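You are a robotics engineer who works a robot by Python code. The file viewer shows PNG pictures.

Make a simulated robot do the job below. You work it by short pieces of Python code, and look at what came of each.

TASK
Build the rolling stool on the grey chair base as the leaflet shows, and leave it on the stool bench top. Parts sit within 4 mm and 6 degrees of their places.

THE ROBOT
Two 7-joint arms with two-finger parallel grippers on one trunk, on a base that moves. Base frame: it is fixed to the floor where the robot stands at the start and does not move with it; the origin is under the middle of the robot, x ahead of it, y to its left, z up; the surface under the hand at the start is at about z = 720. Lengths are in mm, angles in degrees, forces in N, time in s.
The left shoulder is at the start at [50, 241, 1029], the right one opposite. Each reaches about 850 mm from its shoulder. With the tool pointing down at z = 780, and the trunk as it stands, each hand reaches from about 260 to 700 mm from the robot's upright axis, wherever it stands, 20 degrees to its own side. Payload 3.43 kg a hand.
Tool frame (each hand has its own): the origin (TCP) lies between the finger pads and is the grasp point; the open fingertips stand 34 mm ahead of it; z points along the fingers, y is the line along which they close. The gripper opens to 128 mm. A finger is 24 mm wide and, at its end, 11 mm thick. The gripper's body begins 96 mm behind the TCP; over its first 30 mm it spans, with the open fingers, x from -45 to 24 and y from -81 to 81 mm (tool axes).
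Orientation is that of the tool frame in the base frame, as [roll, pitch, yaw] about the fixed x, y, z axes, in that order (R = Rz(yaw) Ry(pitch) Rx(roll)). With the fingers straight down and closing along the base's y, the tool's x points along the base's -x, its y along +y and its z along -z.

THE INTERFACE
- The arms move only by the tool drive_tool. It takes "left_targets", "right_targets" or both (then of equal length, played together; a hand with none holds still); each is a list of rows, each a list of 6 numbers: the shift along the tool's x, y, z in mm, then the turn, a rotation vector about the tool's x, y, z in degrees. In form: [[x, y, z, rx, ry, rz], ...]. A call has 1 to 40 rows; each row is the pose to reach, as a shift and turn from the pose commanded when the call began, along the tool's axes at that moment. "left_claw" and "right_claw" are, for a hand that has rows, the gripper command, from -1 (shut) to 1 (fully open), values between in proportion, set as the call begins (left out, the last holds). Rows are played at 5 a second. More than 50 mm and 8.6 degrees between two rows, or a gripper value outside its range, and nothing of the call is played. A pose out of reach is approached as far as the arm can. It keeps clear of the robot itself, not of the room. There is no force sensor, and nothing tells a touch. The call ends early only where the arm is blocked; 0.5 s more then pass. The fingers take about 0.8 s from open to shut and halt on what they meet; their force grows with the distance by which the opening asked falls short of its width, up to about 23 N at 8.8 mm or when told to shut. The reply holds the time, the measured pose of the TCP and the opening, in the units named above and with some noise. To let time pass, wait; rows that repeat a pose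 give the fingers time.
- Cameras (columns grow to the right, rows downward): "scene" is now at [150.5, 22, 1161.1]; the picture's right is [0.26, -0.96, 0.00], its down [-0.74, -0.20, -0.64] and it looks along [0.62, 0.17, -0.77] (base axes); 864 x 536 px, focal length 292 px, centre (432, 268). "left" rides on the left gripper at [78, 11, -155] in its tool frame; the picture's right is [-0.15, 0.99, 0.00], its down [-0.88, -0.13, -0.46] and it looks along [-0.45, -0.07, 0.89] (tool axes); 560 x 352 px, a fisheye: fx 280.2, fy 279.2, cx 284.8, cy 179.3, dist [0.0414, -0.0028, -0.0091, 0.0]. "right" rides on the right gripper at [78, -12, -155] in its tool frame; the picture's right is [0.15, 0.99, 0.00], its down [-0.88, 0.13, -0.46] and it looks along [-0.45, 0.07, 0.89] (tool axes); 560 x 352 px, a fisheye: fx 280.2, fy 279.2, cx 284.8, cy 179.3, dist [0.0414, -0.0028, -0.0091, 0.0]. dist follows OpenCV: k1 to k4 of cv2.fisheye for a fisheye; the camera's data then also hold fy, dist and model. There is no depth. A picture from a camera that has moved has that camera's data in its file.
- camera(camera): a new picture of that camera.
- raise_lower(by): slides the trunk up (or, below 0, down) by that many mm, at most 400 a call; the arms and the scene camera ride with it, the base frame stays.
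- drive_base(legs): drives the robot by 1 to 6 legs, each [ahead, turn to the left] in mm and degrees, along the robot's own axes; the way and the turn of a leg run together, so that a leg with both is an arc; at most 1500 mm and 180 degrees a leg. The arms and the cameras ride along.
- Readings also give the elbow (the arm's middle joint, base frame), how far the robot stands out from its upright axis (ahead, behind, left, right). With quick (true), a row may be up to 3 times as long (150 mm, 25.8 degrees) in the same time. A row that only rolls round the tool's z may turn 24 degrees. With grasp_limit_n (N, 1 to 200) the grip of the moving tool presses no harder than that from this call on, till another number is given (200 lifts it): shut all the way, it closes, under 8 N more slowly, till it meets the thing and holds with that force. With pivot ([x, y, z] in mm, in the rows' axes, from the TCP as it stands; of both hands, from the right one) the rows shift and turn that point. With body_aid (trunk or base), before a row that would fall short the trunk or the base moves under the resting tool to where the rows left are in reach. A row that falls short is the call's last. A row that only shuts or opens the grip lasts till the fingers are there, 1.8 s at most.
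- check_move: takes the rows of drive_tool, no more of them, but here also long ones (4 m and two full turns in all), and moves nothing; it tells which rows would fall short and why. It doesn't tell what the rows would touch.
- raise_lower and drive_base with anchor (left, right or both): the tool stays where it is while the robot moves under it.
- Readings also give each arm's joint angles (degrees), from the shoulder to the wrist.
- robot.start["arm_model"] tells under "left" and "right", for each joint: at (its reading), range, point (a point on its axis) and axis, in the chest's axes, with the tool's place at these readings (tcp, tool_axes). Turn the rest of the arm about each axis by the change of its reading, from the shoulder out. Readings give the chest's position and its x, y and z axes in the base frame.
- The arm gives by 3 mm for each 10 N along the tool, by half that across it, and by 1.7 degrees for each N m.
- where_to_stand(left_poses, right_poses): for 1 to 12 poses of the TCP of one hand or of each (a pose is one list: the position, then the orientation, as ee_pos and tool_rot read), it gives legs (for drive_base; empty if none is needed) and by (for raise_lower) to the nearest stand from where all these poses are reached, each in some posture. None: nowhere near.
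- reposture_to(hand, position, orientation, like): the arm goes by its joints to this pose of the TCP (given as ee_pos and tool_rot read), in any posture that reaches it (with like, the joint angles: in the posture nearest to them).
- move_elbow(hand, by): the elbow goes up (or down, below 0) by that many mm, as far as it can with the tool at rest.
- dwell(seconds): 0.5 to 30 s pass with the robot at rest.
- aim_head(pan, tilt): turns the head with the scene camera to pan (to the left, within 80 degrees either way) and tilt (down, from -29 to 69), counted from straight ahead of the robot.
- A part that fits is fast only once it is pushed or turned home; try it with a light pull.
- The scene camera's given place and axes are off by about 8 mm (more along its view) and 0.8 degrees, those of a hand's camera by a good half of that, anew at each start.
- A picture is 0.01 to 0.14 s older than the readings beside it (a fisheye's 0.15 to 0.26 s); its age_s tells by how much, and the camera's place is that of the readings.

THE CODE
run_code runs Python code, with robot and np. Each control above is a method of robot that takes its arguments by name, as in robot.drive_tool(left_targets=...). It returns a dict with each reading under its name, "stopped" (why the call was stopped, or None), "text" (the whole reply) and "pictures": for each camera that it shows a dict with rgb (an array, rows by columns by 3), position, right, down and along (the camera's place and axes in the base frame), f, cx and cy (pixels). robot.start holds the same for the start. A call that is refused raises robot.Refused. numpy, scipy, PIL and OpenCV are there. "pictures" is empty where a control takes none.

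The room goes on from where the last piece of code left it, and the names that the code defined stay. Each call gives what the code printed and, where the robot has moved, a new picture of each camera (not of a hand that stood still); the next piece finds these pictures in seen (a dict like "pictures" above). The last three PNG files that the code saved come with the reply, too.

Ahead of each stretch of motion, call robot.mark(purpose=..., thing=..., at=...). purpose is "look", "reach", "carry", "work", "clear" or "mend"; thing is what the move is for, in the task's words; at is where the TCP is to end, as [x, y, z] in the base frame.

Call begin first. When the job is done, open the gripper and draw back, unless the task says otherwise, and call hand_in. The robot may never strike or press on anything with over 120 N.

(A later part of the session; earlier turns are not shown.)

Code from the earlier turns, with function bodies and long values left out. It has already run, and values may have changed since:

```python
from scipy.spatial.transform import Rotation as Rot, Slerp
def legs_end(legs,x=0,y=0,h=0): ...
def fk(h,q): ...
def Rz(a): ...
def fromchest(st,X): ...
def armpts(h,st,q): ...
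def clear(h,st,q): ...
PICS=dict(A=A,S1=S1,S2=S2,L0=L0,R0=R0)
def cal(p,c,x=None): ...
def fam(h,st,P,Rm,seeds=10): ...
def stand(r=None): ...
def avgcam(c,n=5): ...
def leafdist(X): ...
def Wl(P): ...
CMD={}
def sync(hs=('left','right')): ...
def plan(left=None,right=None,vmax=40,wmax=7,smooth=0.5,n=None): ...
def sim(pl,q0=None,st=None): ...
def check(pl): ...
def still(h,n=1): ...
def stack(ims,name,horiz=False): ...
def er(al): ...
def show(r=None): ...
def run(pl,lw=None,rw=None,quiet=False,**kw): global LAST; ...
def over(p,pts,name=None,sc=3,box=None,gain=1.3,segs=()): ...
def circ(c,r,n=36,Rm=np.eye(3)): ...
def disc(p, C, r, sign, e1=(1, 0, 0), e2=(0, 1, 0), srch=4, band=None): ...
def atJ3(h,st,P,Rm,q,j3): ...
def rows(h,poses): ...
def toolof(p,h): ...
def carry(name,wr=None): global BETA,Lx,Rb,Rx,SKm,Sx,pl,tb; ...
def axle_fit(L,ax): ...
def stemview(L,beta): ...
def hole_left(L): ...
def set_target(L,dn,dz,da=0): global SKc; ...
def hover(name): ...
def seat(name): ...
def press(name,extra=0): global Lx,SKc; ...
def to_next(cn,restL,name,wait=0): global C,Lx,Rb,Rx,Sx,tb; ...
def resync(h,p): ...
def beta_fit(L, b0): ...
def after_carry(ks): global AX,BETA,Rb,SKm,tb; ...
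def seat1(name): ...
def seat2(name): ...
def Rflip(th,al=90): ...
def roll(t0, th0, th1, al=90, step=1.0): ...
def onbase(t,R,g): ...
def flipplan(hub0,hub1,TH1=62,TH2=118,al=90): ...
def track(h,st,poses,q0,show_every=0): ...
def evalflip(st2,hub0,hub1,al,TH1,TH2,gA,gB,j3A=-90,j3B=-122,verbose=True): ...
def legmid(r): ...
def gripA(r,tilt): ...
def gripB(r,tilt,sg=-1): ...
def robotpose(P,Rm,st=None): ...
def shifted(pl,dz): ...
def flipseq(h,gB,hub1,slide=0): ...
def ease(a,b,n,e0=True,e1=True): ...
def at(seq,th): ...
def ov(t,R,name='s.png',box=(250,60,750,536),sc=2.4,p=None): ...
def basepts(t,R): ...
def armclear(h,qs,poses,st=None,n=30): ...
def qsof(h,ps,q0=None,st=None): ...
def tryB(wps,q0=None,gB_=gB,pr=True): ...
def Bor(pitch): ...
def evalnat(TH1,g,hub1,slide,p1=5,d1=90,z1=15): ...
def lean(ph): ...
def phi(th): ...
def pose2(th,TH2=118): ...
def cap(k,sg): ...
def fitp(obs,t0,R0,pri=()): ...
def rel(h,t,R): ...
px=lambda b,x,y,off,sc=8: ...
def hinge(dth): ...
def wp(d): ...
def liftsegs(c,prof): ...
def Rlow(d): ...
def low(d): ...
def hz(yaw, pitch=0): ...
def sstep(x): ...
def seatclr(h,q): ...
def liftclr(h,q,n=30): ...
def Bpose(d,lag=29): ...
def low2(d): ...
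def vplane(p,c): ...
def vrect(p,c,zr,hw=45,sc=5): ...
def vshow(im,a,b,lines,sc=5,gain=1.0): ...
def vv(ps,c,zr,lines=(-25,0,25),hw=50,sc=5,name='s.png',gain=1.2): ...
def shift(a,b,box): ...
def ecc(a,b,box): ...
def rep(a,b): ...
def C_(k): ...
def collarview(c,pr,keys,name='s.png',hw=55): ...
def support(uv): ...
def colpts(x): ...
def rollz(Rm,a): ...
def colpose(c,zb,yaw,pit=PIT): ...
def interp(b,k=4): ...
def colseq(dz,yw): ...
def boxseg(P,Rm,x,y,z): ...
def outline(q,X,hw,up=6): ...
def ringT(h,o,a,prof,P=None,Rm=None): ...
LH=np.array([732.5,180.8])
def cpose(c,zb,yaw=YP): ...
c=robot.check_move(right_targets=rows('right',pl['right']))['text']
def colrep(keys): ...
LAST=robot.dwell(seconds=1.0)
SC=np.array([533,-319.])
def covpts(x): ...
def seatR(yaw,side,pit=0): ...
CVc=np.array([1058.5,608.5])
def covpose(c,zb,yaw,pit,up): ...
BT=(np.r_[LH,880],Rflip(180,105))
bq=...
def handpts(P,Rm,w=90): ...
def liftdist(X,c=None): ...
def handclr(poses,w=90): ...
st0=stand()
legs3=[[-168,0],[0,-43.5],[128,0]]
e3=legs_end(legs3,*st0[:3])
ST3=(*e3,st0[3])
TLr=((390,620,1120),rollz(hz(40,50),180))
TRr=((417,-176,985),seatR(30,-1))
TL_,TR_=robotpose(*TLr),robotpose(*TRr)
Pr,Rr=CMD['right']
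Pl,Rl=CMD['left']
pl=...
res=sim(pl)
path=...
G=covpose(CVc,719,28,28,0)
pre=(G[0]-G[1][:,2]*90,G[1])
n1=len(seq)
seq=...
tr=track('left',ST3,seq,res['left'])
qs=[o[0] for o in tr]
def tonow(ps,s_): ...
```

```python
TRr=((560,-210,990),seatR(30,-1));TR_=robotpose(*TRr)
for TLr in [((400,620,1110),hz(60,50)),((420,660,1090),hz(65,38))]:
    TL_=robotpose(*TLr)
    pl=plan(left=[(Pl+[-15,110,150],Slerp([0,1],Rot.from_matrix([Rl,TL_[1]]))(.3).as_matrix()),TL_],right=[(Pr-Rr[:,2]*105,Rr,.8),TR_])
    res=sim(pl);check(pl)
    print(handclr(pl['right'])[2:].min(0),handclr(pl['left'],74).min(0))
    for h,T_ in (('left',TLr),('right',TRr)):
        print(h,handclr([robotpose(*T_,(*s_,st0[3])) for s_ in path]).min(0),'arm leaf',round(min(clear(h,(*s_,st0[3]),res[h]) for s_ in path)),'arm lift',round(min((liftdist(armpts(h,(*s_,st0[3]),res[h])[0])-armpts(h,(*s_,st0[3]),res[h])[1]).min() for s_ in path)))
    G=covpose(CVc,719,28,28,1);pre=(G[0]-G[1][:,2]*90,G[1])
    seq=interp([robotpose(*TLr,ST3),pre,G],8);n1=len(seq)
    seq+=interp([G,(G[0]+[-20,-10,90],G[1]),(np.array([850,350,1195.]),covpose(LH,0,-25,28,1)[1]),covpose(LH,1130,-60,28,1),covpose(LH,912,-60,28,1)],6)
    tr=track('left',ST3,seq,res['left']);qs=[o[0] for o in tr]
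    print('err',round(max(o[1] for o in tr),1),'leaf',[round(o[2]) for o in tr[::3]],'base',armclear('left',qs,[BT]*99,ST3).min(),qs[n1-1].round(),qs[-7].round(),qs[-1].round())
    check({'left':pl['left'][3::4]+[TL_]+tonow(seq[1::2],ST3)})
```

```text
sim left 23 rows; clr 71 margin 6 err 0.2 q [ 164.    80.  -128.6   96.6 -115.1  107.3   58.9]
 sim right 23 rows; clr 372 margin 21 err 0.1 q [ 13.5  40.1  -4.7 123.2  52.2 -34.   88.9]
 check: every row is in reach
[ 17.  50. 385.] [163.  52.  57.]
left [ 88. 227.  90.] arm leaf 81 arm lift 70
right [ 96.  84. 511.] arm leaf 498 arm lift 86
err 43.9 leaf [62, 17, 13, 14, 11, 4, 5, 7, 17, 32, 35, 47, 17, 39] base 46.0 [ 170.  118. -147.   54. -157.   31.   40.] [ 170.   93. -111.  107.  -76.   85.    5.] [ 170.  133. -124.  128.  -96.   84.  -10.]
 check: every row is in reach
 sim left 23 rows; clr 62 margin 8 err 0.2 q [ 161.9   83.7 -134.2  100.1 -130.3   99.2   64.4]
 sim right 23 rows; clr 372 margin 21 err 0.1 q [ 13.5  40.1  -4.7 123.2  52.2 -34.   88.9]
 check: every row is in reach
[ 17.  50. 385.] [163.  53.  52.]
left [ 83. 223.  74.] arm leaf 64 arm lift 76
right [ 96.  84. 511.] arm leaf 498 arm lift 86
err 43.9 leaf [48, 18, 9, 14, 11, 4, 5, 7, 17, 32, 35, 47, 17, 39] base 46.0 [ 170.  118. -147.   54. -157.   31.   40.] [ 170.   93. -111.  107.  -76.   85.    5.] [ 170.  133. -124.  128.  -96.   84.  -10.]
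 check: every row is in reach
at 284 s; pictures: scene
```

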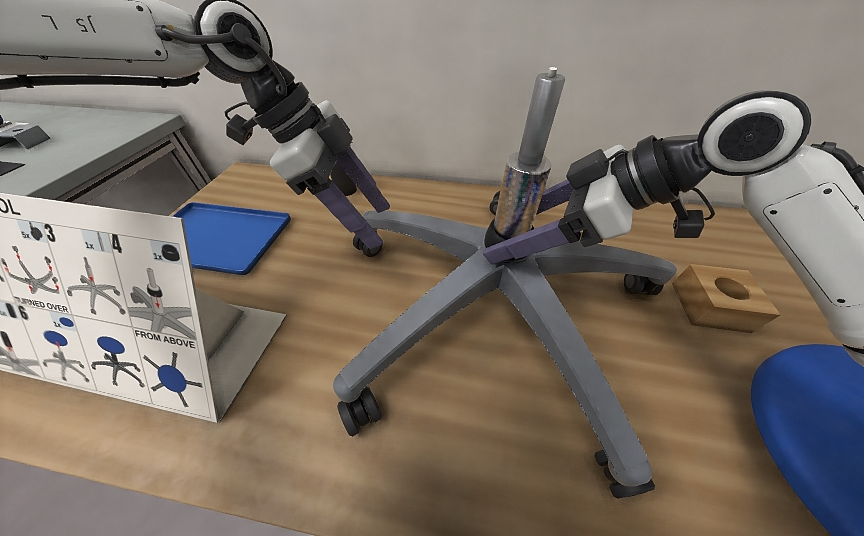

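```python
legs3=[[-197,0],[0,-43.5],[167,0]];e3=legs_end(legs3,*st0[:3]);print(e3);ST3=(*e3,st0[3])
path=[legs_end([[legs3[0][0]*f,0]],*st0[:3]) for f in (.5,1)]+[legs_end([legs3[0],[0,-43.5*f]],*st0[:3]) for f in np.linspace(.1,1,10)]+[legs_end(legs3[:2]+[[legs3[2][0]*f,0]],*st0[:3]) for f in (.5,1)]
def worst(h,s_,P,Rm):
    # clearance to the leaflet over the whole elbow circle (upper half and level)
    q0=np.array([90,60,-90,60,-60,30,0.]);p_,R_,pts,_=fk(h,q0);L1=np.linalg.norm(pts[3]-pts[1]);L2=np.linalg.norm(pts[5]-pts[3]);L3=np.linalg.norm(p_-pts[5])
    S=fromchest(s_,pts[1]);Wp=P-L3*Rm[:,2];D=np.linalg.norm(Wp-S);d=(Wp-S)/D;a=(L1**2-L2**2+D*D)/(2*D);r=np.sqrt(max(L1**2-a*a,0))
    e1=np.cross([0,0,1],d);e1/=np.linalg.norm(e1);e2=np.cross(d,e1);o=[]
    for an in (-40,-20,0,20,40,60):
        E=S+a*d+r*(np.cos(np.radians(an))*e1+np.sin(np.radians(an))*e2);o.append(round(min((leafdist(np.linspace(S,E,12))-62).min(),(leafdist(np.linspace(E,Wp,14))-55).min())))
    return round(D),o
TLr=((480,690,1120),hz(50,35));TL_=robotpose(*TLr);print(TL_[0],robotpose(*TLr,ST3)[0])
pl=plan(left=[(Pl+[-5,110,160],Slerp([0,1],Rot.from_matrix([Rl,TL_[1]]))(.3).as_matrix()),TL_],right=[(Pr-Rr[:,2]*105,Rr,.8),TR_])
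res=sim(pl);check(pl);print(handclr(pl['left'],74).min(0))
for h,T_ in (('left',TLr),('right',TRr)):
    print(h,handclr([robotpose(*T_,(*s_,st0[3])) for s_ in path]).min(0),'arm leaf',round(min(clear(h,(*s_,st0[3]),res[h]) for s_ in path)),'arm lift',round(min((liftdist(armpts(h,(*s_,st0[3]),res[h])[0])-armpts(h,(*s_,st0[3]),res[h])[1]).min() for s_ in path)))
G=covpose(CVc,719,30,28,1);pre=(G[0]+[-18,-10,95],G[1])
way=[robotpose(*TLr,ST3),pre,G,(G[0]+[-10,-6,90],G[1]),(np.array([1010,400,1080.]),hz(5,28)),(np.array([850,250,1200.]),hz(-25,28)),covpose(LH,1130,-60,28,1),covpose(LH,912,-60,28,1)]
for P,Rm in way: print(P.round(),worst('left',ST3,P,Rm))
seq=interp(way,6);tr=track('left',ST3,seq,res['left']);qs=[o[0] for o in tr]
print('err',round(max(o[1] for o in tr),1),'leaf',[round(o[2]) for o in tr[::3]],'base',armclear('left',qs,[BT]*99,ST3).min(),qs[11].round(),qs[-7].round(),qs[-1].round())
check({'left':pl['left'][3::4]+[TL_]+tonow(seq[1::2],ST3)})
Ps,Rs=np.r_[SC-108*er(-12)[:2],778],seatR(-12,-1)
wayR=[robotpose(*TRr,ST3),(Ps-Rs[:,2]*105+[0,0,60],Rs),(Ps-Rs[:,2]*100,Rs),(Ps,Rs),(Ps+[0,0,120],Rs),(np.array([560,-50,1190.]),seatR(25,-1)),(np.r_[LH-108*er(45)[:2],1190],seatR(45,-1)),(np.r_[LH-108*er(45)[:2],1120],seatR(45,-1))]
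check({'right':pl['right'][3::4]+[TR_]+tonow(interp(wayR,3),ST3),'left':(pl['left'][3::4]+[TL_]*40)[:27]})
```

```text
(np.float64(138.55625856732593), np.float64(109.03638557087567), -42.05)
[ 673.9  927.8 1120. ] [ 957.1  299.9 1120. ]
 sim left 23 rows; clr 79 margin 11 err 0.0 q [ 159.4   79.7 -133.1   86.6 -123.6   80.1   47.9]
 sim right 23 rows; clr 372 margin 21 err 0.1 q [ 13.5  40.1  -4.7 123.2  52.2 -34.   88.9]
 check: every row is in reach
[163.  53.  80.]
left [104. 257. 105.] arm leaf 95 arm lift 92
right [ 99.  84. 511.] arm leaf 499 arm lift 90
[ 957.  300. 1120.] (471, [99, 103, 149, 213, 274, 317])
[1036.  596.  891.] (573, [54, 40, 42, 60, 86, 112])
[1054.  606.  796.] (610, [102, 99, 98, 99, 102, 106])
[1044.  600.  886.] (582, [61, 47, 49, 64, 86, 109])
[1010.  400. 1080.] (500, [55, 67, 114, 173, 220, 252])
[ 850.  250. 1200.] (418, [71, 124, 199, 270, 319, 342])
[ 730.  185. 1207.] (403, [80, 149, 228, 290, 323, 332])
[730. 185. 989.] (312, [58, 91, 118, 149, 170, 174])
err 0.2 leaf [79, 42, 61, 86, 100, 78, 45, 44, 51, 53, 63, 57, 44, 42] base 22.0 [  71.   68. -145.   16.  -67.    9.   52.] [ 169.   95. -107.  105.  -75.   89.    2.] [ 169.  135. -118.  126.  -94.   87.  -14.]
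 check: every row is in reach
 check: every row is in reach
at 284 s; pictures: scene
```

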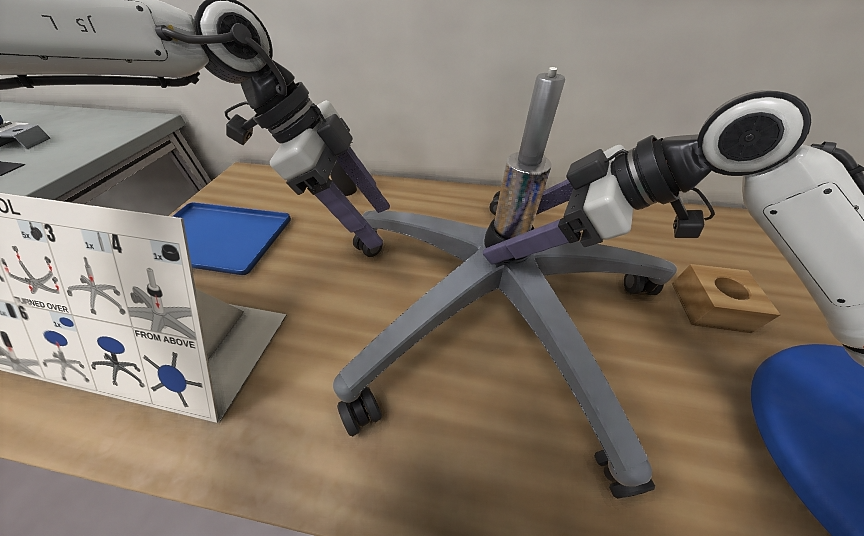

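```python
robot.mark(purpose='clear',thing='collar',at=Wl(TR_[0]))
run(pl,lw=86)
```

```text
t 289.2 stop None st [211.5 225.9   1.5  30.8] ["left joints allow a turn about the tool's z of: [220.0, -120.0]", "right joints allow a turn about the tool's z of: [130.0, -360.0]"]
  left [ 670.8  926.9 1121. ] w 86.3 q [ 147   81 -118   87 -126   83   46] el [ 293.  771. 1107.] clr 115
  right [776.5  29.5 988.2] w 89.7 q [ 13  41  -4 123  53 -33  88] el [ 346. -213.  833.] clr 512
  err left [-3.1 -0.9  1. ] [ 0.1 -0.1 -0.1]
  err right [-0.1 -0.6 -1.8] [-0.2 -0.1  0.3]
at 289 s; pictures: scene, right, left
```

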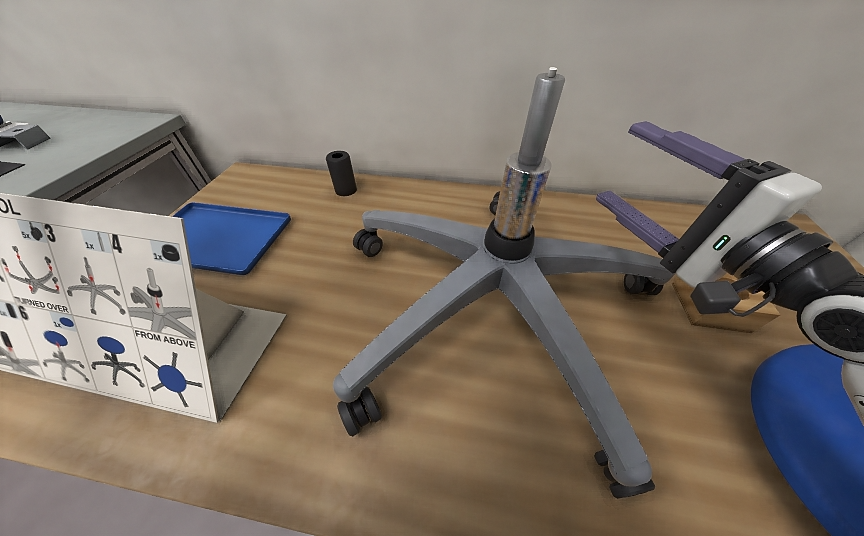

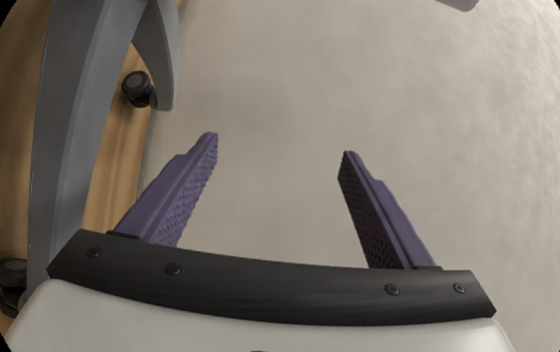

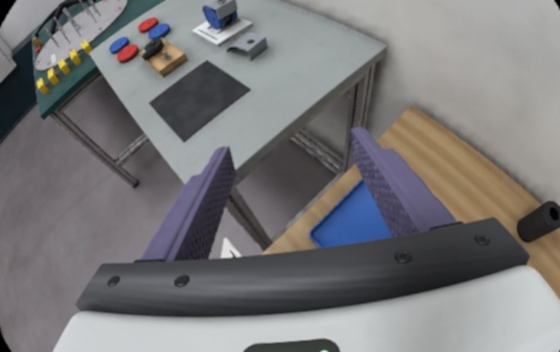

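```python
PICS['S34']=cal(avgcam('scene',4),'scene')
print('seat',ecc(PICS['S33'],PICS['S34'],(735,400,800,530)),'block',ecc(PICS['S33'],PICS['S34'],(680,312,740,340)),'leaf',ecc(PICS['S33'],PICS['S34'],(20,220,190,380)),'pin',ecc(PICS['S33'],PICS['S34'],(535,62,570,90)),'seatclr',seatclr('right',np.array(LAST['right_joint angles'])))
over(PICS['S34'],[],'s.png',6,(465,140,570,280),gain=1.5)
robot.mark(purpose='reach',thing='cover',at=Wl(G[0]))
LAST=robot.drive_base(legs=[[-183,0],[0,-43.5]]);sync();show()
```

```text
seat [0.49, -0.96] block [3.87, 1.26] leaf [0.11, 0.08] pin [-0.29, 0.04] seatclr 5.856342870663852
t 292.8 stop None st [ 21.8 225.5 -41.3  29.7] []
  left [ 835.1  422.4 1119. ] w 86.3 q [ 147   81 -118   88 -126   83   47] el [ 452.  571. 1111.] clr 133
  right [ 303.6 -306.2  987. ] w 89.7 q [ 13  41  -4 123  53 -33  88] el [-176. -191.  835.] clr 787
at 293 s; pictures: scene, right, left, s.png
```

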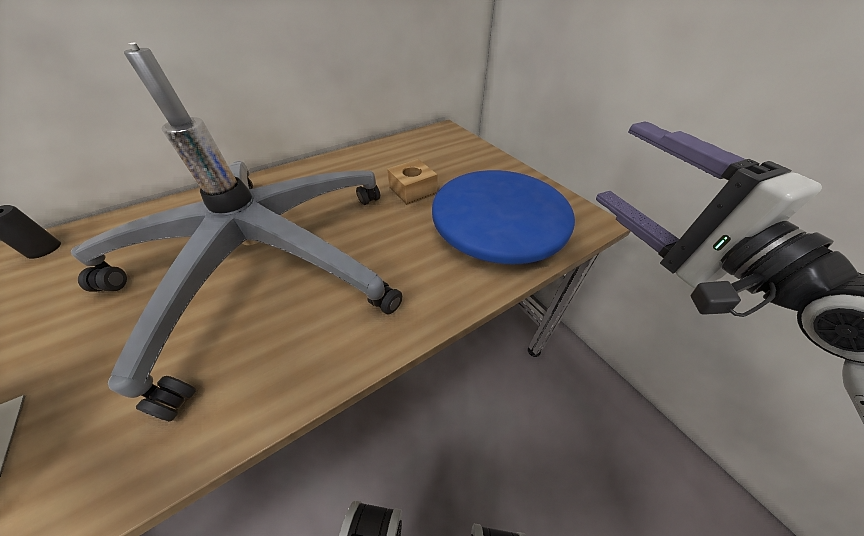

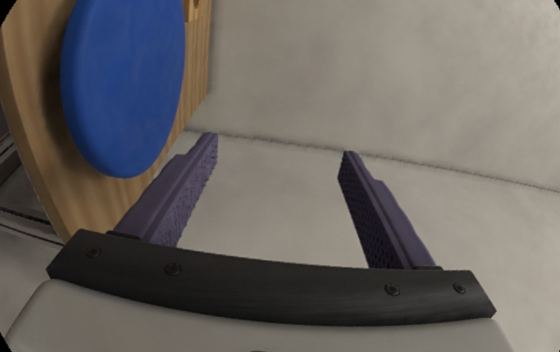

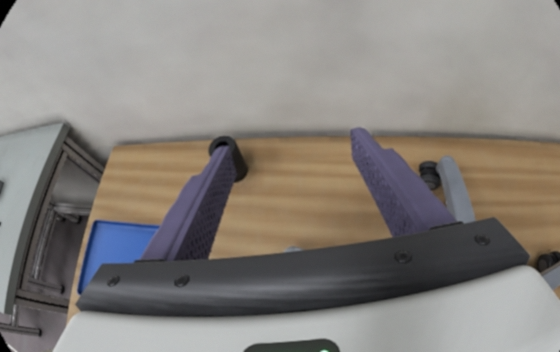

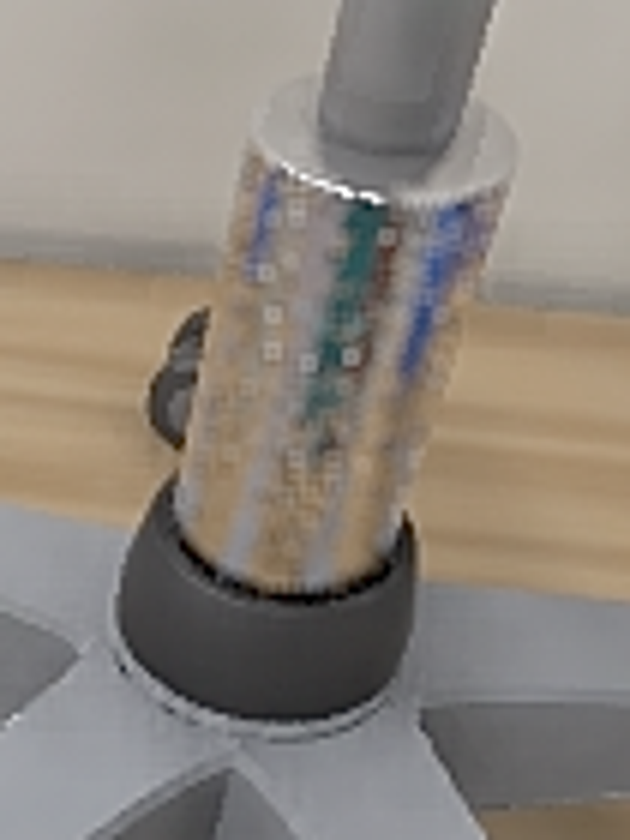

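```python
PICS['S35']=cal(avgcam('scene',4),'scene');PICS['R35']=cal(avgcam('right',3),'right')
print(legs_end([[155,0]],*stand()[:3]))
LAST=robot.drive_base(legs=[[155,0]]);sync();show()
PICS['S36']=cal(avgcam('scene',4),'scene');PICS['R36']=cal(avgcam('right',3),'right');PICS['L36']=cal(avgcam('left',3),'left')
```

```text
(np.float64(138.1832449130838), np.float64(123.0988906833957), -41.349999999999994)
t 294.4 stop None st [140.4 114.5 -41.5  31.2] []
  left [ 953.4  314.1 1120.2] w 86.3 q [ 147   81 -118   87 -126   83   47] el [ 571.  461. 1110.] clr 101
  right [ 414.7 -409.3  986.5] w 89.7 q [ 13  41  -4 123  53 -33  88] el [ -64. -292.  835.] clr 795
at 294 s; pictures: scene, right, left
```

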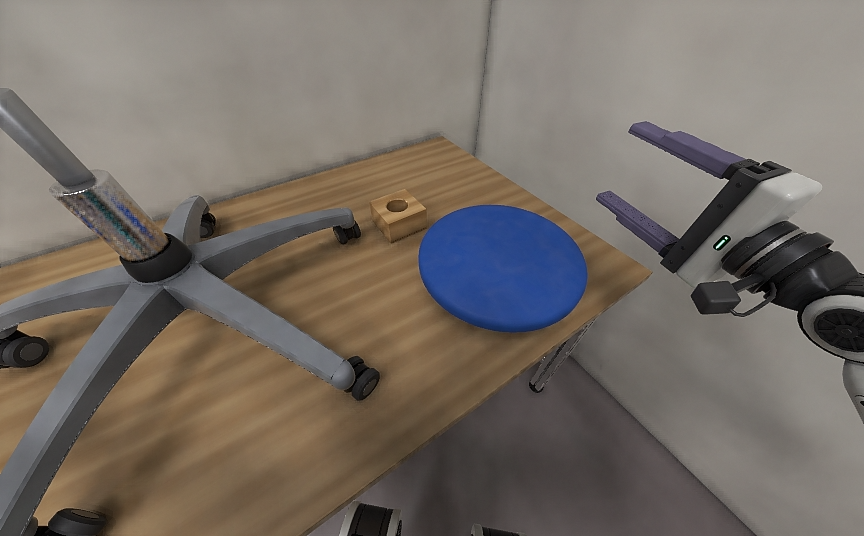

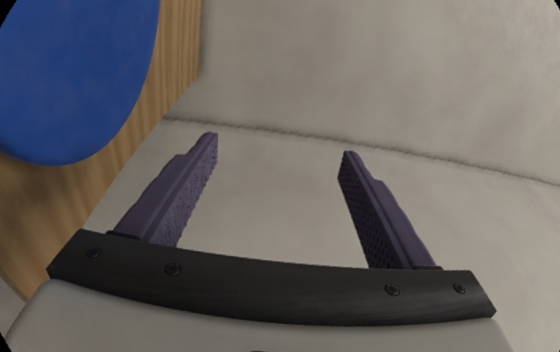

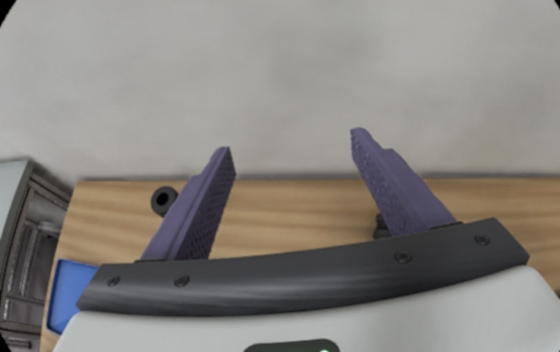

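```python
robot.mark(purpose='reach',thing='cover',at=Wl(G[0]))
LAST=robot.aim_head(pan=50,tilt=26);PICS['S37']=cal(avgcam('scene',4),'scene');ST3=stand()
pS=PICS['S37'];CV=np.array([1058.5,608.5,30,103])
over(pS,[np.r_[LH,1111.5]],'s.png',1.8,None,gain=1.2,segs=[covpts(CV),circ(np.r_[LH,1015.5],26.5,30),circ(np.r_[SC,778],158,80)])
for pit,yw in [(28,30),(24,28),(20,26)]:
    G=covpose(CVc,719,yw,pit,1);pre=(G[0]+[-14,-8,100],G[1])
    pl=plan(left=[(pre[0]+[-10,-40,50],pre[1]),pre,(*G,.5)]);print(pit,worst('left',ST3,*G),worst('left',ST3,*pre));sim(pl);check(pl)
    print(armclear('left',qsof('left',pl['left']),[BT]*40).min(),handclr(pl['left'],86).min(0))
```

```text
28 (605, [84, 78, 75, 77, 84, 94]) (571, [49, 34, 37, 58, 85, 112])
 sim left 17 rows; clr 44 margin 8 err 0.2 q [  77.    70.9 -138.9   24.5 -107.    11.8   80.6]
 check: every row is in reach
50.0 [117.  94. 258.]
24 (601, [74, 66, 63, 65, 73, 85]) (565, [42, 26, 26, 46, 75, 103])
 sim left 17 rows; clr 34 margin 7 err 0.2 q [  77.    72.4 -140.1   28.6 -145.    11.2  118.3]
 check: every row is in reach
35.0 [116.  90. 254.]
20 (599, [68, 59, 56, 58, 66, 79]) (561, [37, 20, 16, 35, 63, 92])
 sim left 17 rows; clr 24 margin 0 err 1.7 q [  48.2   75.1  -83.1   28.4 -164.    13.9  105.8]
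 check: left hand would fall short: row 16, 17 (row 16: joint 5 at its end (1 is at the shoulder); short by 8.0 mm and 1.0 degrees; another posture of the arm reaches the last pose; with body_aid the robot looks for a place from which the rows are in reach)
27.0 [116.  87. 250.]
at 296 s; pictures: scene, s.png
```

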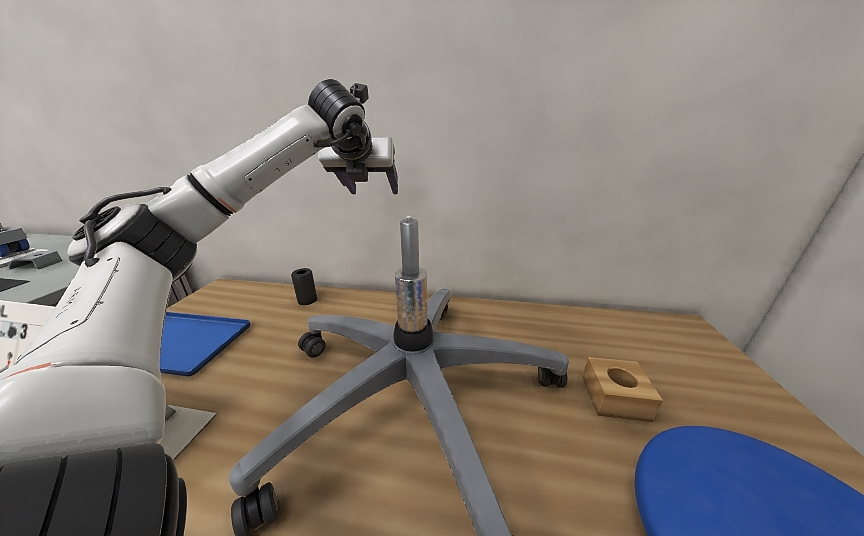

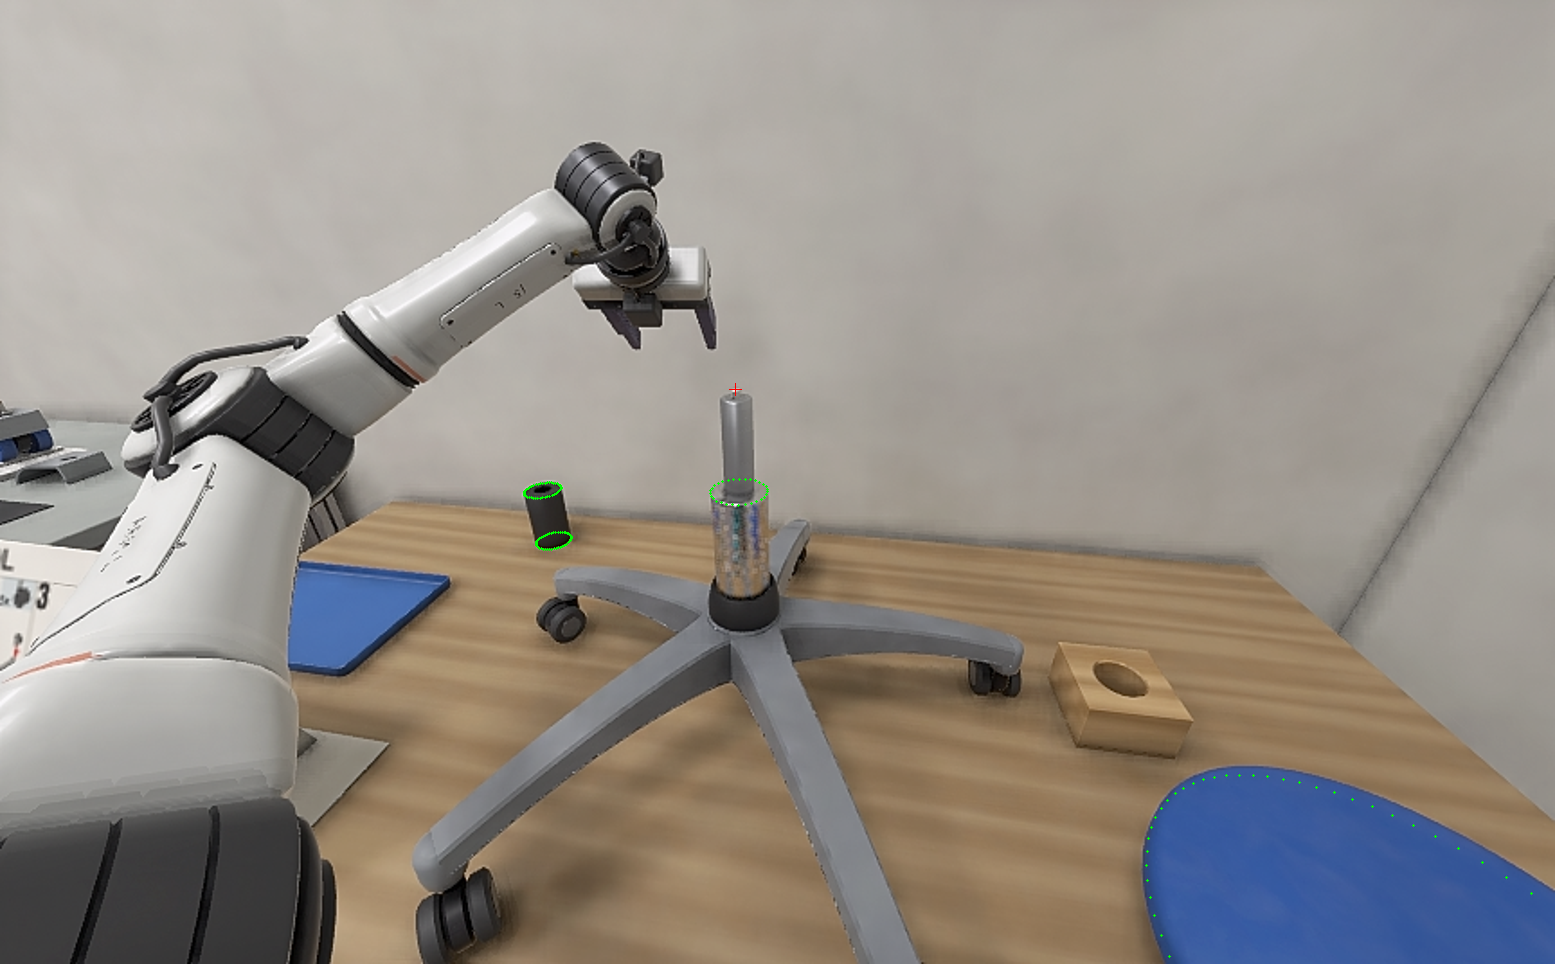

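```python
CP=28;G=covpose(CVc,719,30,CP,1);pre=(G[0]+[-10,-6,90],G[1])
pl=plan(left=[(pre[0]+[-6,-40,60],pre[1]),pre]);sim(pl)
run(pl)
pL=cal(avgcam('left',4),'left');PICS['L38']=pL
over(pL,[],'s.png',4,(190,120,400,290),gain=1.8,segs=[covpts(CV),circ(np.r_[CVc,822],14.5,30)])
```

```text
sim left 12 rows; clr 46 margin 10 err 0.2 q [ 115.8   86.2 -136.5   46.2 -131.4   30.5   67.9]
t 298.7 stop None st [141.8 116.4 -41.5  31.2] ["left joints allow a turn about the tool's z of: [240.0, -100.0]"]
  left [1045.1  600.9  887.4] w 86.3 q [ 113   86 -133   45 -130   30   66] el [ 570.  470. 1062.] clr 59
  right [ 415.1 -409.6  986.7] w 89.7 q [ 13  41  -4 123  53 -33  88] el [ -64. -290.  833.] clr 793
  err left [1.2 1.1 1.6] [-0.2  0.1 -0.2]
at 299 s; pictures: scene, left, s.png
```

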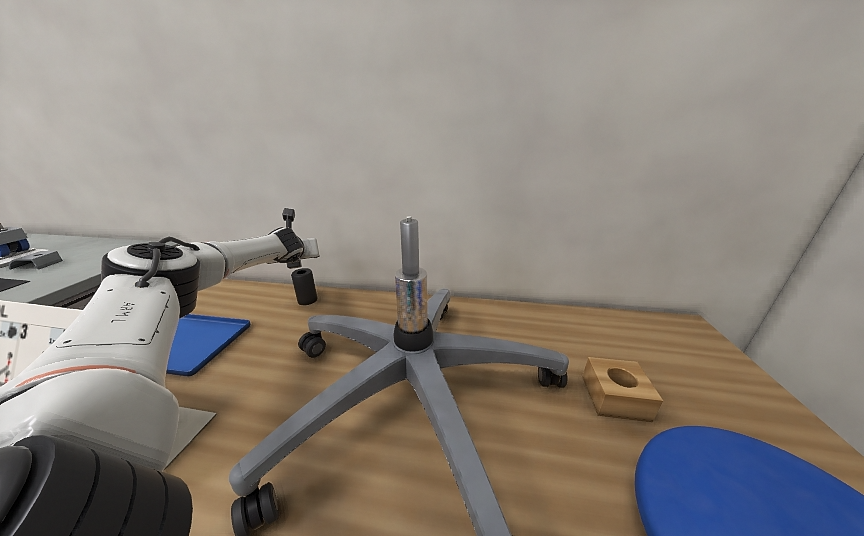

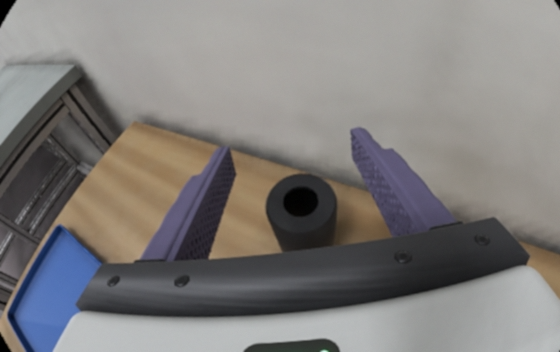

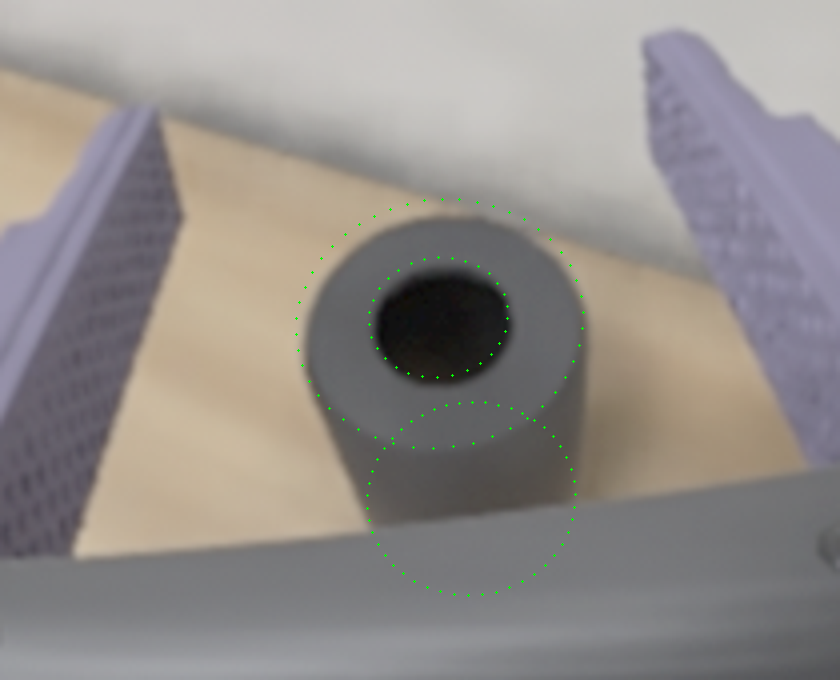

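```python
C,r,e=disc(pL,np.r_[CVc,822],14.3,-1,srch=4);print(C,r,e)
Pq,Rq=toolof(pL,'left');off=CMD['left'][0]-Pq;print(off)
G=covpose(C[:2],719,30,CP,1);Gc=(G[0]+off,G[1])
pl=plan(left=[(Gc[0]+[0,0,45],G[1],.7),(*Gc,.5)]);sim(pl);c=robot.check_move(left_targets=rows('left',pl['left']))['text'];print(c);assert 'every row' in c
run(pl)
pL=cal(avgcam('left',4),'left');PICS['L39']=pL;CVc=C[:2].copy();CV[:2]=CVc;CV[2]=29.5
over(pL,[],'s.png',4,(190,70,400,280),gain=1.8,segs=[covpts(CV),circ(np.r_[CVc,822],14.3,30)])
```

```text
[1056.9  606.9  822. ] 14.383478500326742 0.10095892524753847
[-125.   319.6    5.3]
 sim left 17 rows; clr -55 margin 0 err 86.0 q [ -13.    75.4 -132.5    2.   107.6   17.3  -59.5]
left hand would fall short: row 8, 9, 10, 11, 12, 13, 14, 15, 16, 17 (row 8: the arm is stretched; short by 28.0 mm and 0.0 degrees; no clear posture reaches the last pose from here; with body_aid the robot looks for a place from which the rows are in reach)
Traceback (most recent call last):
  File "code187", line 4, in <module>
    pl=plan(left=[(Gc[0]+[0,0,45],G[1],.7),(*Gc,.5)]);sim(pl);c=robot.check_move(left_targets=rows('left',pl['left']))['text'];print(c);assert 'every row' in c
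                                                                                                                                               ^^^^^^^^^^^^^^^^
AssertionError
at 299 s; pictures: scene
```

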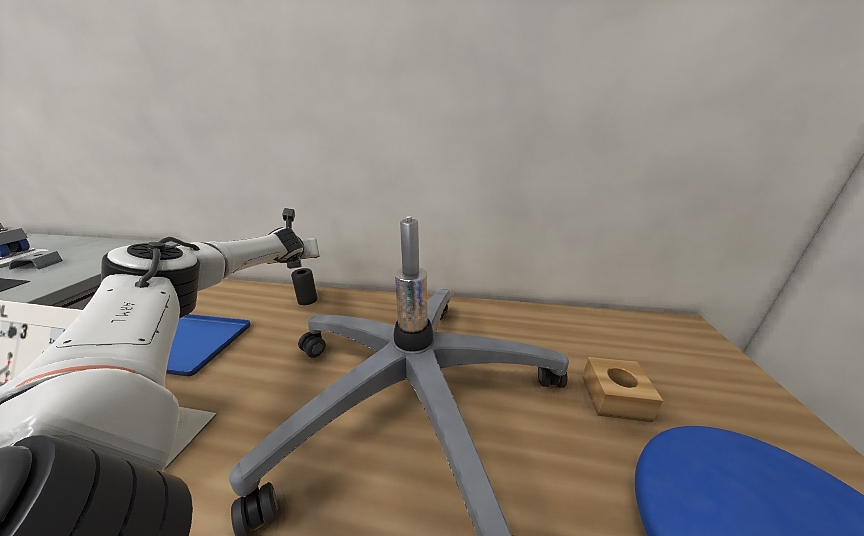

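```python
raw=avgcam('left',3);pL=cal(raw,'left');C,r,e=disc(pL,np.r_[CVc,822],14.3,-1,srch=4);print(C,r,e)
Pq,Rq=toolof(raw,'left');off=CMD['left'][0]-Pq;print(off);assert np.abs(off).max()<5
G=covpose(C[:2],719,30,CP,1);Gc=(G[0]+off,G[1])
pl=plan(left=[(Gc[0]+[0,0,45],G[1],.7),(*Gc,.5)]);sim(pl);c=robot.check_move(left_targets=rows('left',pl['left']))['text'];print(c);assert 'every row' in c
run(pl)
pL=cal(avgcam('left',4),'left');PICS['L39']=pL;CVc=C[:2].copy();CV[:2]=CVc;CV[2]=29.5
over(pL,[],'s.png',4,(190,70,400,280),gain=1.8,segs=[covpts(CV),circ(np.r_[CVc,822],14.3,30)])
```

```text
[1057.   606.9  822. ] 14.393949243250672 0.10023397022856706
[-0.9 -1.9  0.6]
 sim left 7 rows; clr 57 margin 11 err 0.1 q [  79.3   72.9 -136.2   28.6 -118.2   13.8   87.2]
every row is in reach
t 300.5 stop None st [141.8 116.4 -41.5  31.7] ["left joints allow a turn about the tool's z of: [260.0, -100.0]"]
  left [1051.   602.   796.7] w 86.3 q [  74   74 -124   27 -119   15   80] el [ 604.  420. 1020.] clr 85
  right [ 415.1 -409.6  986.6] w 89.7 q [ 13  41  -4 123  53 -33  88] el [ -62. -293.  835.] clr 793
  err left [-0.5 -0.4  0.3] [-0.1  0.1 -0.1]
at 300 s; pictures: scene, left, s.png
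```

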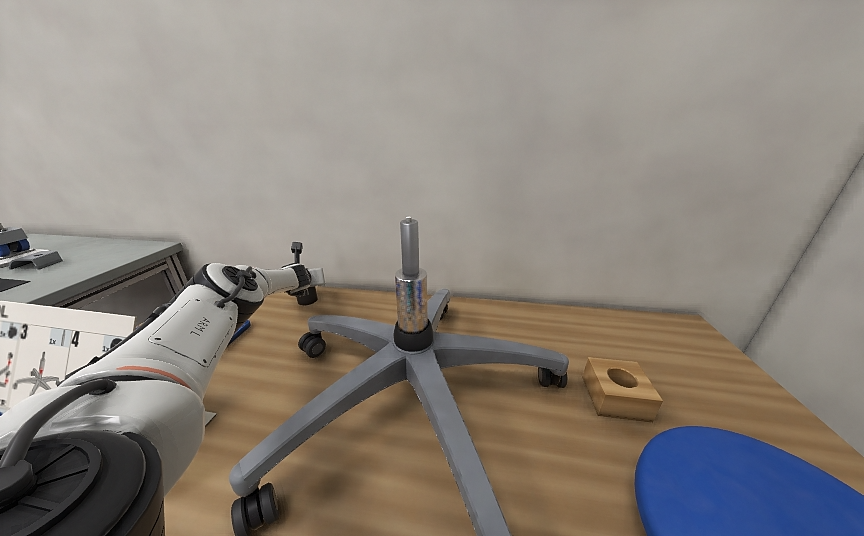

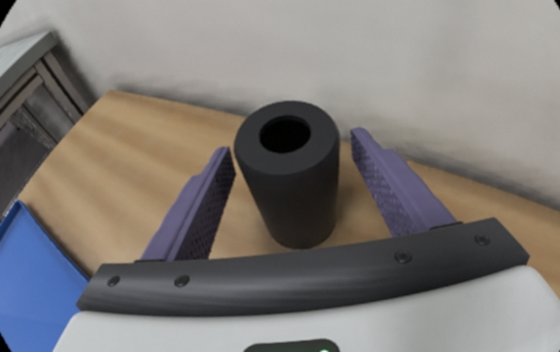

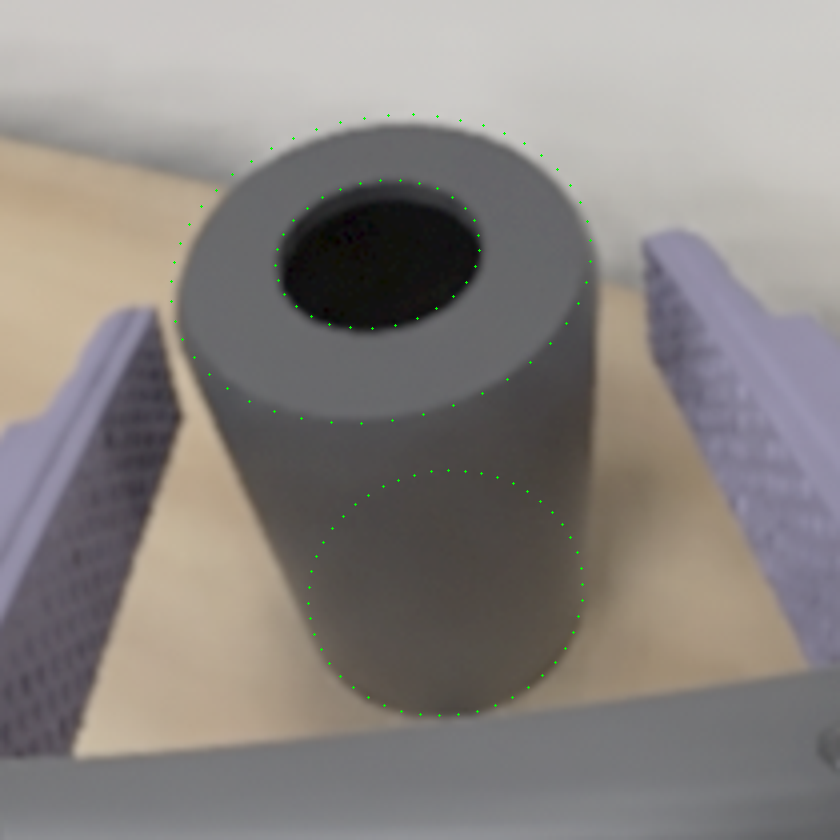

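```python
raw=avgcam('left',2);Pq,Rq=toolof(raw,'left');C,r,e=disc(cal(raw,'left'),np.r_[CVc,822],14.3,-1,srch=3)
COVT0=(Rq.T@(np.r_[C[:2],719]-Pq),Rq.T@np.array([0,0,1.]));print(COVT0);PICS['L39r']=raw
robot.mark(purpose='carry',thing='cover',at=Wl(covpose(LH,912,-60,CP,1)[0]))
run({'left':still('left',1)},lw=0,quiet=True);print(LAST['left_grip_width']);assert 53<LAST['left_grip_width']<63
Pc,Rc=CMD['left'];YV=-62
def vpose(c,zb,yaw=YV): Rm=hz(yaw,CP);return np.r_[c,zb]-Rm@COVT0[0],Rm
pl=plan(left=[(Pc+[-4,-4,70],Rc,.7),(np.array([1020,420,1060.]),hz(8,CP)),(np.array([860,255,1200.]),hz(-25,CP)),vpose(LH+[25,20],1138,-55),vpose(LH,1136),(*vpose(LH,1112),.6),(*vpose(LH,1036),.5)],vmax=42)
sim(pl);check(pl)
print([(round(np.hypot(*((P+Rm@COVT0[0])[:2]-LH))),round((P+Rm@COVT0[0])[2])) for P,Rm in pl['left']])
print(min(min(worst('left',stand(),P,Rm)[1]) for P,Rm in pl['left']),armclear('left',qsof('left',pl['left']),[BT]*40).min())
```

```text
(array([-65.6,   0.2,  41. ]), array([ 0.9, -0. , -0.5]))
62.1
 sim left 28 rows; clr 46 margin 23 err 0.2 q [132.3 108.2 -86.2 117.2 -72.5  73.4  -5.7]
 check: every row is in reach
[(533, 723), (532, 744), (529, 772), (516, 802), (494, 831), (469, 862), (446, 891), (424, 920), (401, 951), (378, 979), (346, 1003), (312, 1023), (276, 1045), (242, 1066), (208, 1087), (173, 1108), (143, 1123), (114, 1127), (88, 1131), (60, 1134), (34, 1137), (8, 1133), (0, 1115), (0, 1094), (0, 1073), (0, 1053), (0, 1038), (0, 1036)]
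32 52.0
at 302 s; pictures: scene, left
```

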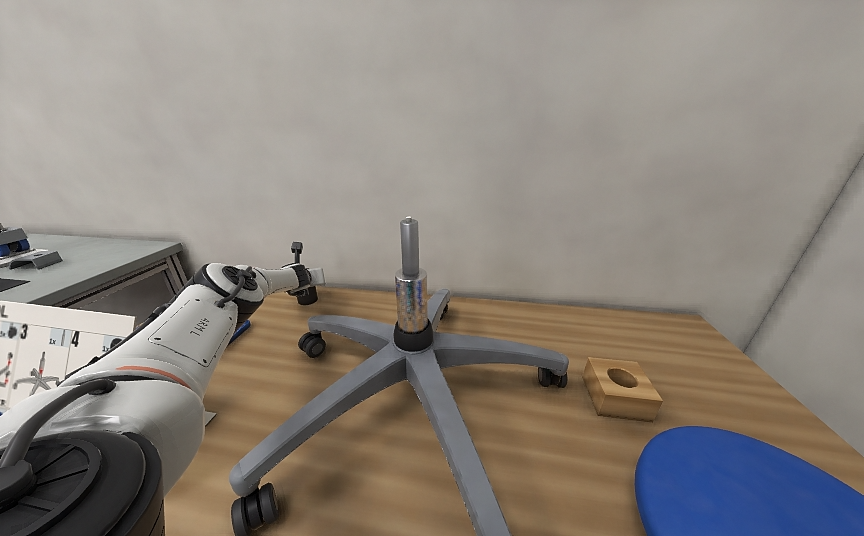

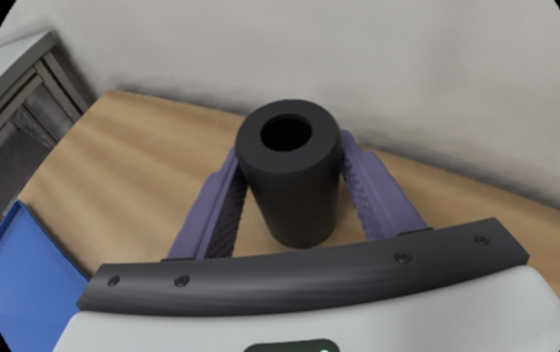

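```python
pl=plan(left=[(Pc+[-4,-4,70],Rc,.7),(np.array([1020,420,1060.]),hz(8,CP)),(np.array([860,255,1200.]),hz(-25,CP)),vpose(LH+[25,20],1138,-55),(*vpose(LH,1128),.7)],vmax=42)
run(pl)
pS=cal(avgcam('scene',4),'scene');pL=cal(avgcam('left',4),'left');print(vplane(pS,LH)[0],vplane(pL,LH)[0])
vv((pS,),LH,(990,1250),lines=(-30,-14,0,14,30),hw=60,sc=4,gain=1.6)
```

```text
t 306.7 stop None st [141.8 116.4 -41.5  27.2] ["left joints allow a turn about the tool's z of: [170.0, -170.0]"]
  left [ 729.4  185.9 1206. ] w 62.1 q [121  94 -63 104 -71  84   0] el [ 540.  503. 1066.] clr 57
  right [ 415.1 -409.6  987. ] w 89.7 q [ 13  41  -4 123  53 -33  88] el [ -63. -295.  834.] clr 792
  err left [-0.7  0.2  0.8] [ 0.1 -0.1 -0.1]
[ 0.2 -1.   0. ] [-0.9 -0.5  0. ]
at 307 s; pictures: scene, left, s.png
```

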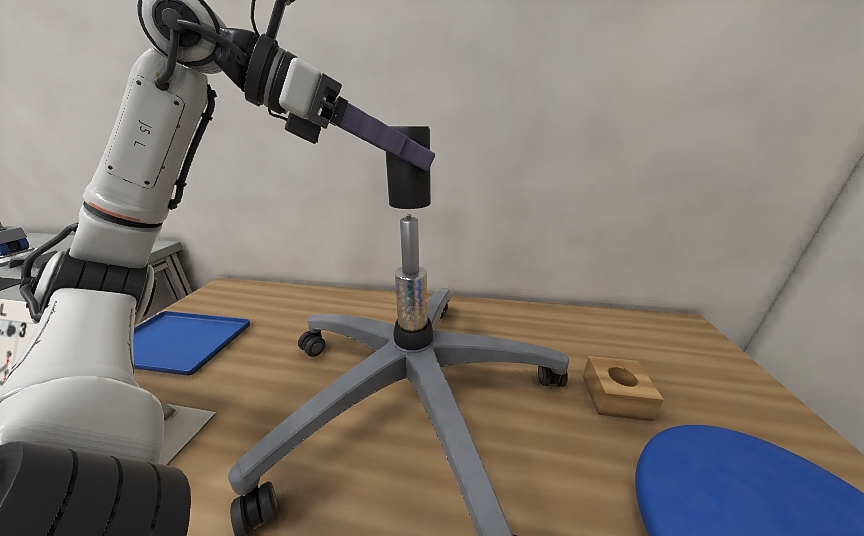

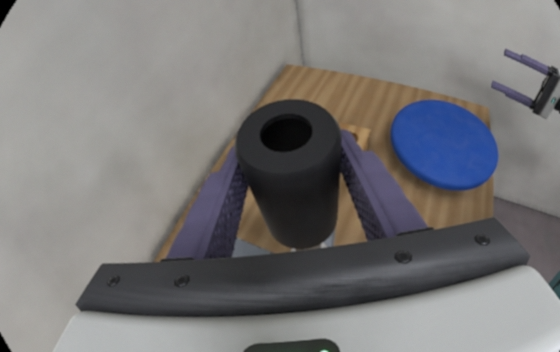

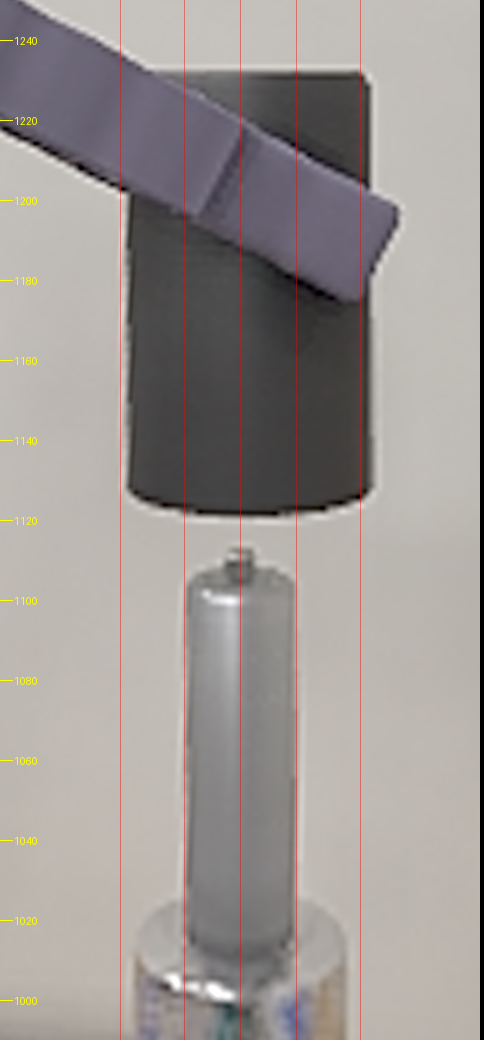

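```python
Pq,Rq=CMD['left'];e1=vplane(pS,LH)[0];Pn=Pq-2.4*e1
pl={'left':[(Pn-[0,0,d],Rq) for d in ease(0,105,9)]};sim(pl)
run(pl)
def covlook(zr=(975,1135)):
    global pS,pL
    pS=cal(avgcam('scene',6),'scene');pL=cal(avgcam('left',4),'left')
    stack([vshow(*vrect(pS,LH,zr,50,6),(-30,-26.5,0,26.5,30),6,1.6),over(pL,[],None,5.4,(215,90,360,268),gain=2.2)],'s.png',True)
covlook()
```

```text
sim left 9 rows; clr 53 margin 26 err 0.2 q [116.3 110.5 -75.6 118.1 -68.7  67.3  -8.6]
t 308.8 stop None st [141.8 116.4 -41.5  26. ] ["left joints allow a turn about the tool's z of: [160.0, -240.0]"]
  left [ 729.3  189.3 1101.7] w 62.1 q [116 110 -75 118 -69  67  -8] el [ 475.  544. 1022.] clr 70
  right [ 415.1 -409.6  986.9] w 89.7 q [ 13  41  -4 123  53 -34  89] el [ -58. -296.  835.] clr 791
  err left [-0.3  1.3  1.5] [-0.1 -0.1  0. ]
at 309 s; pictures: scene, left, s.png
```

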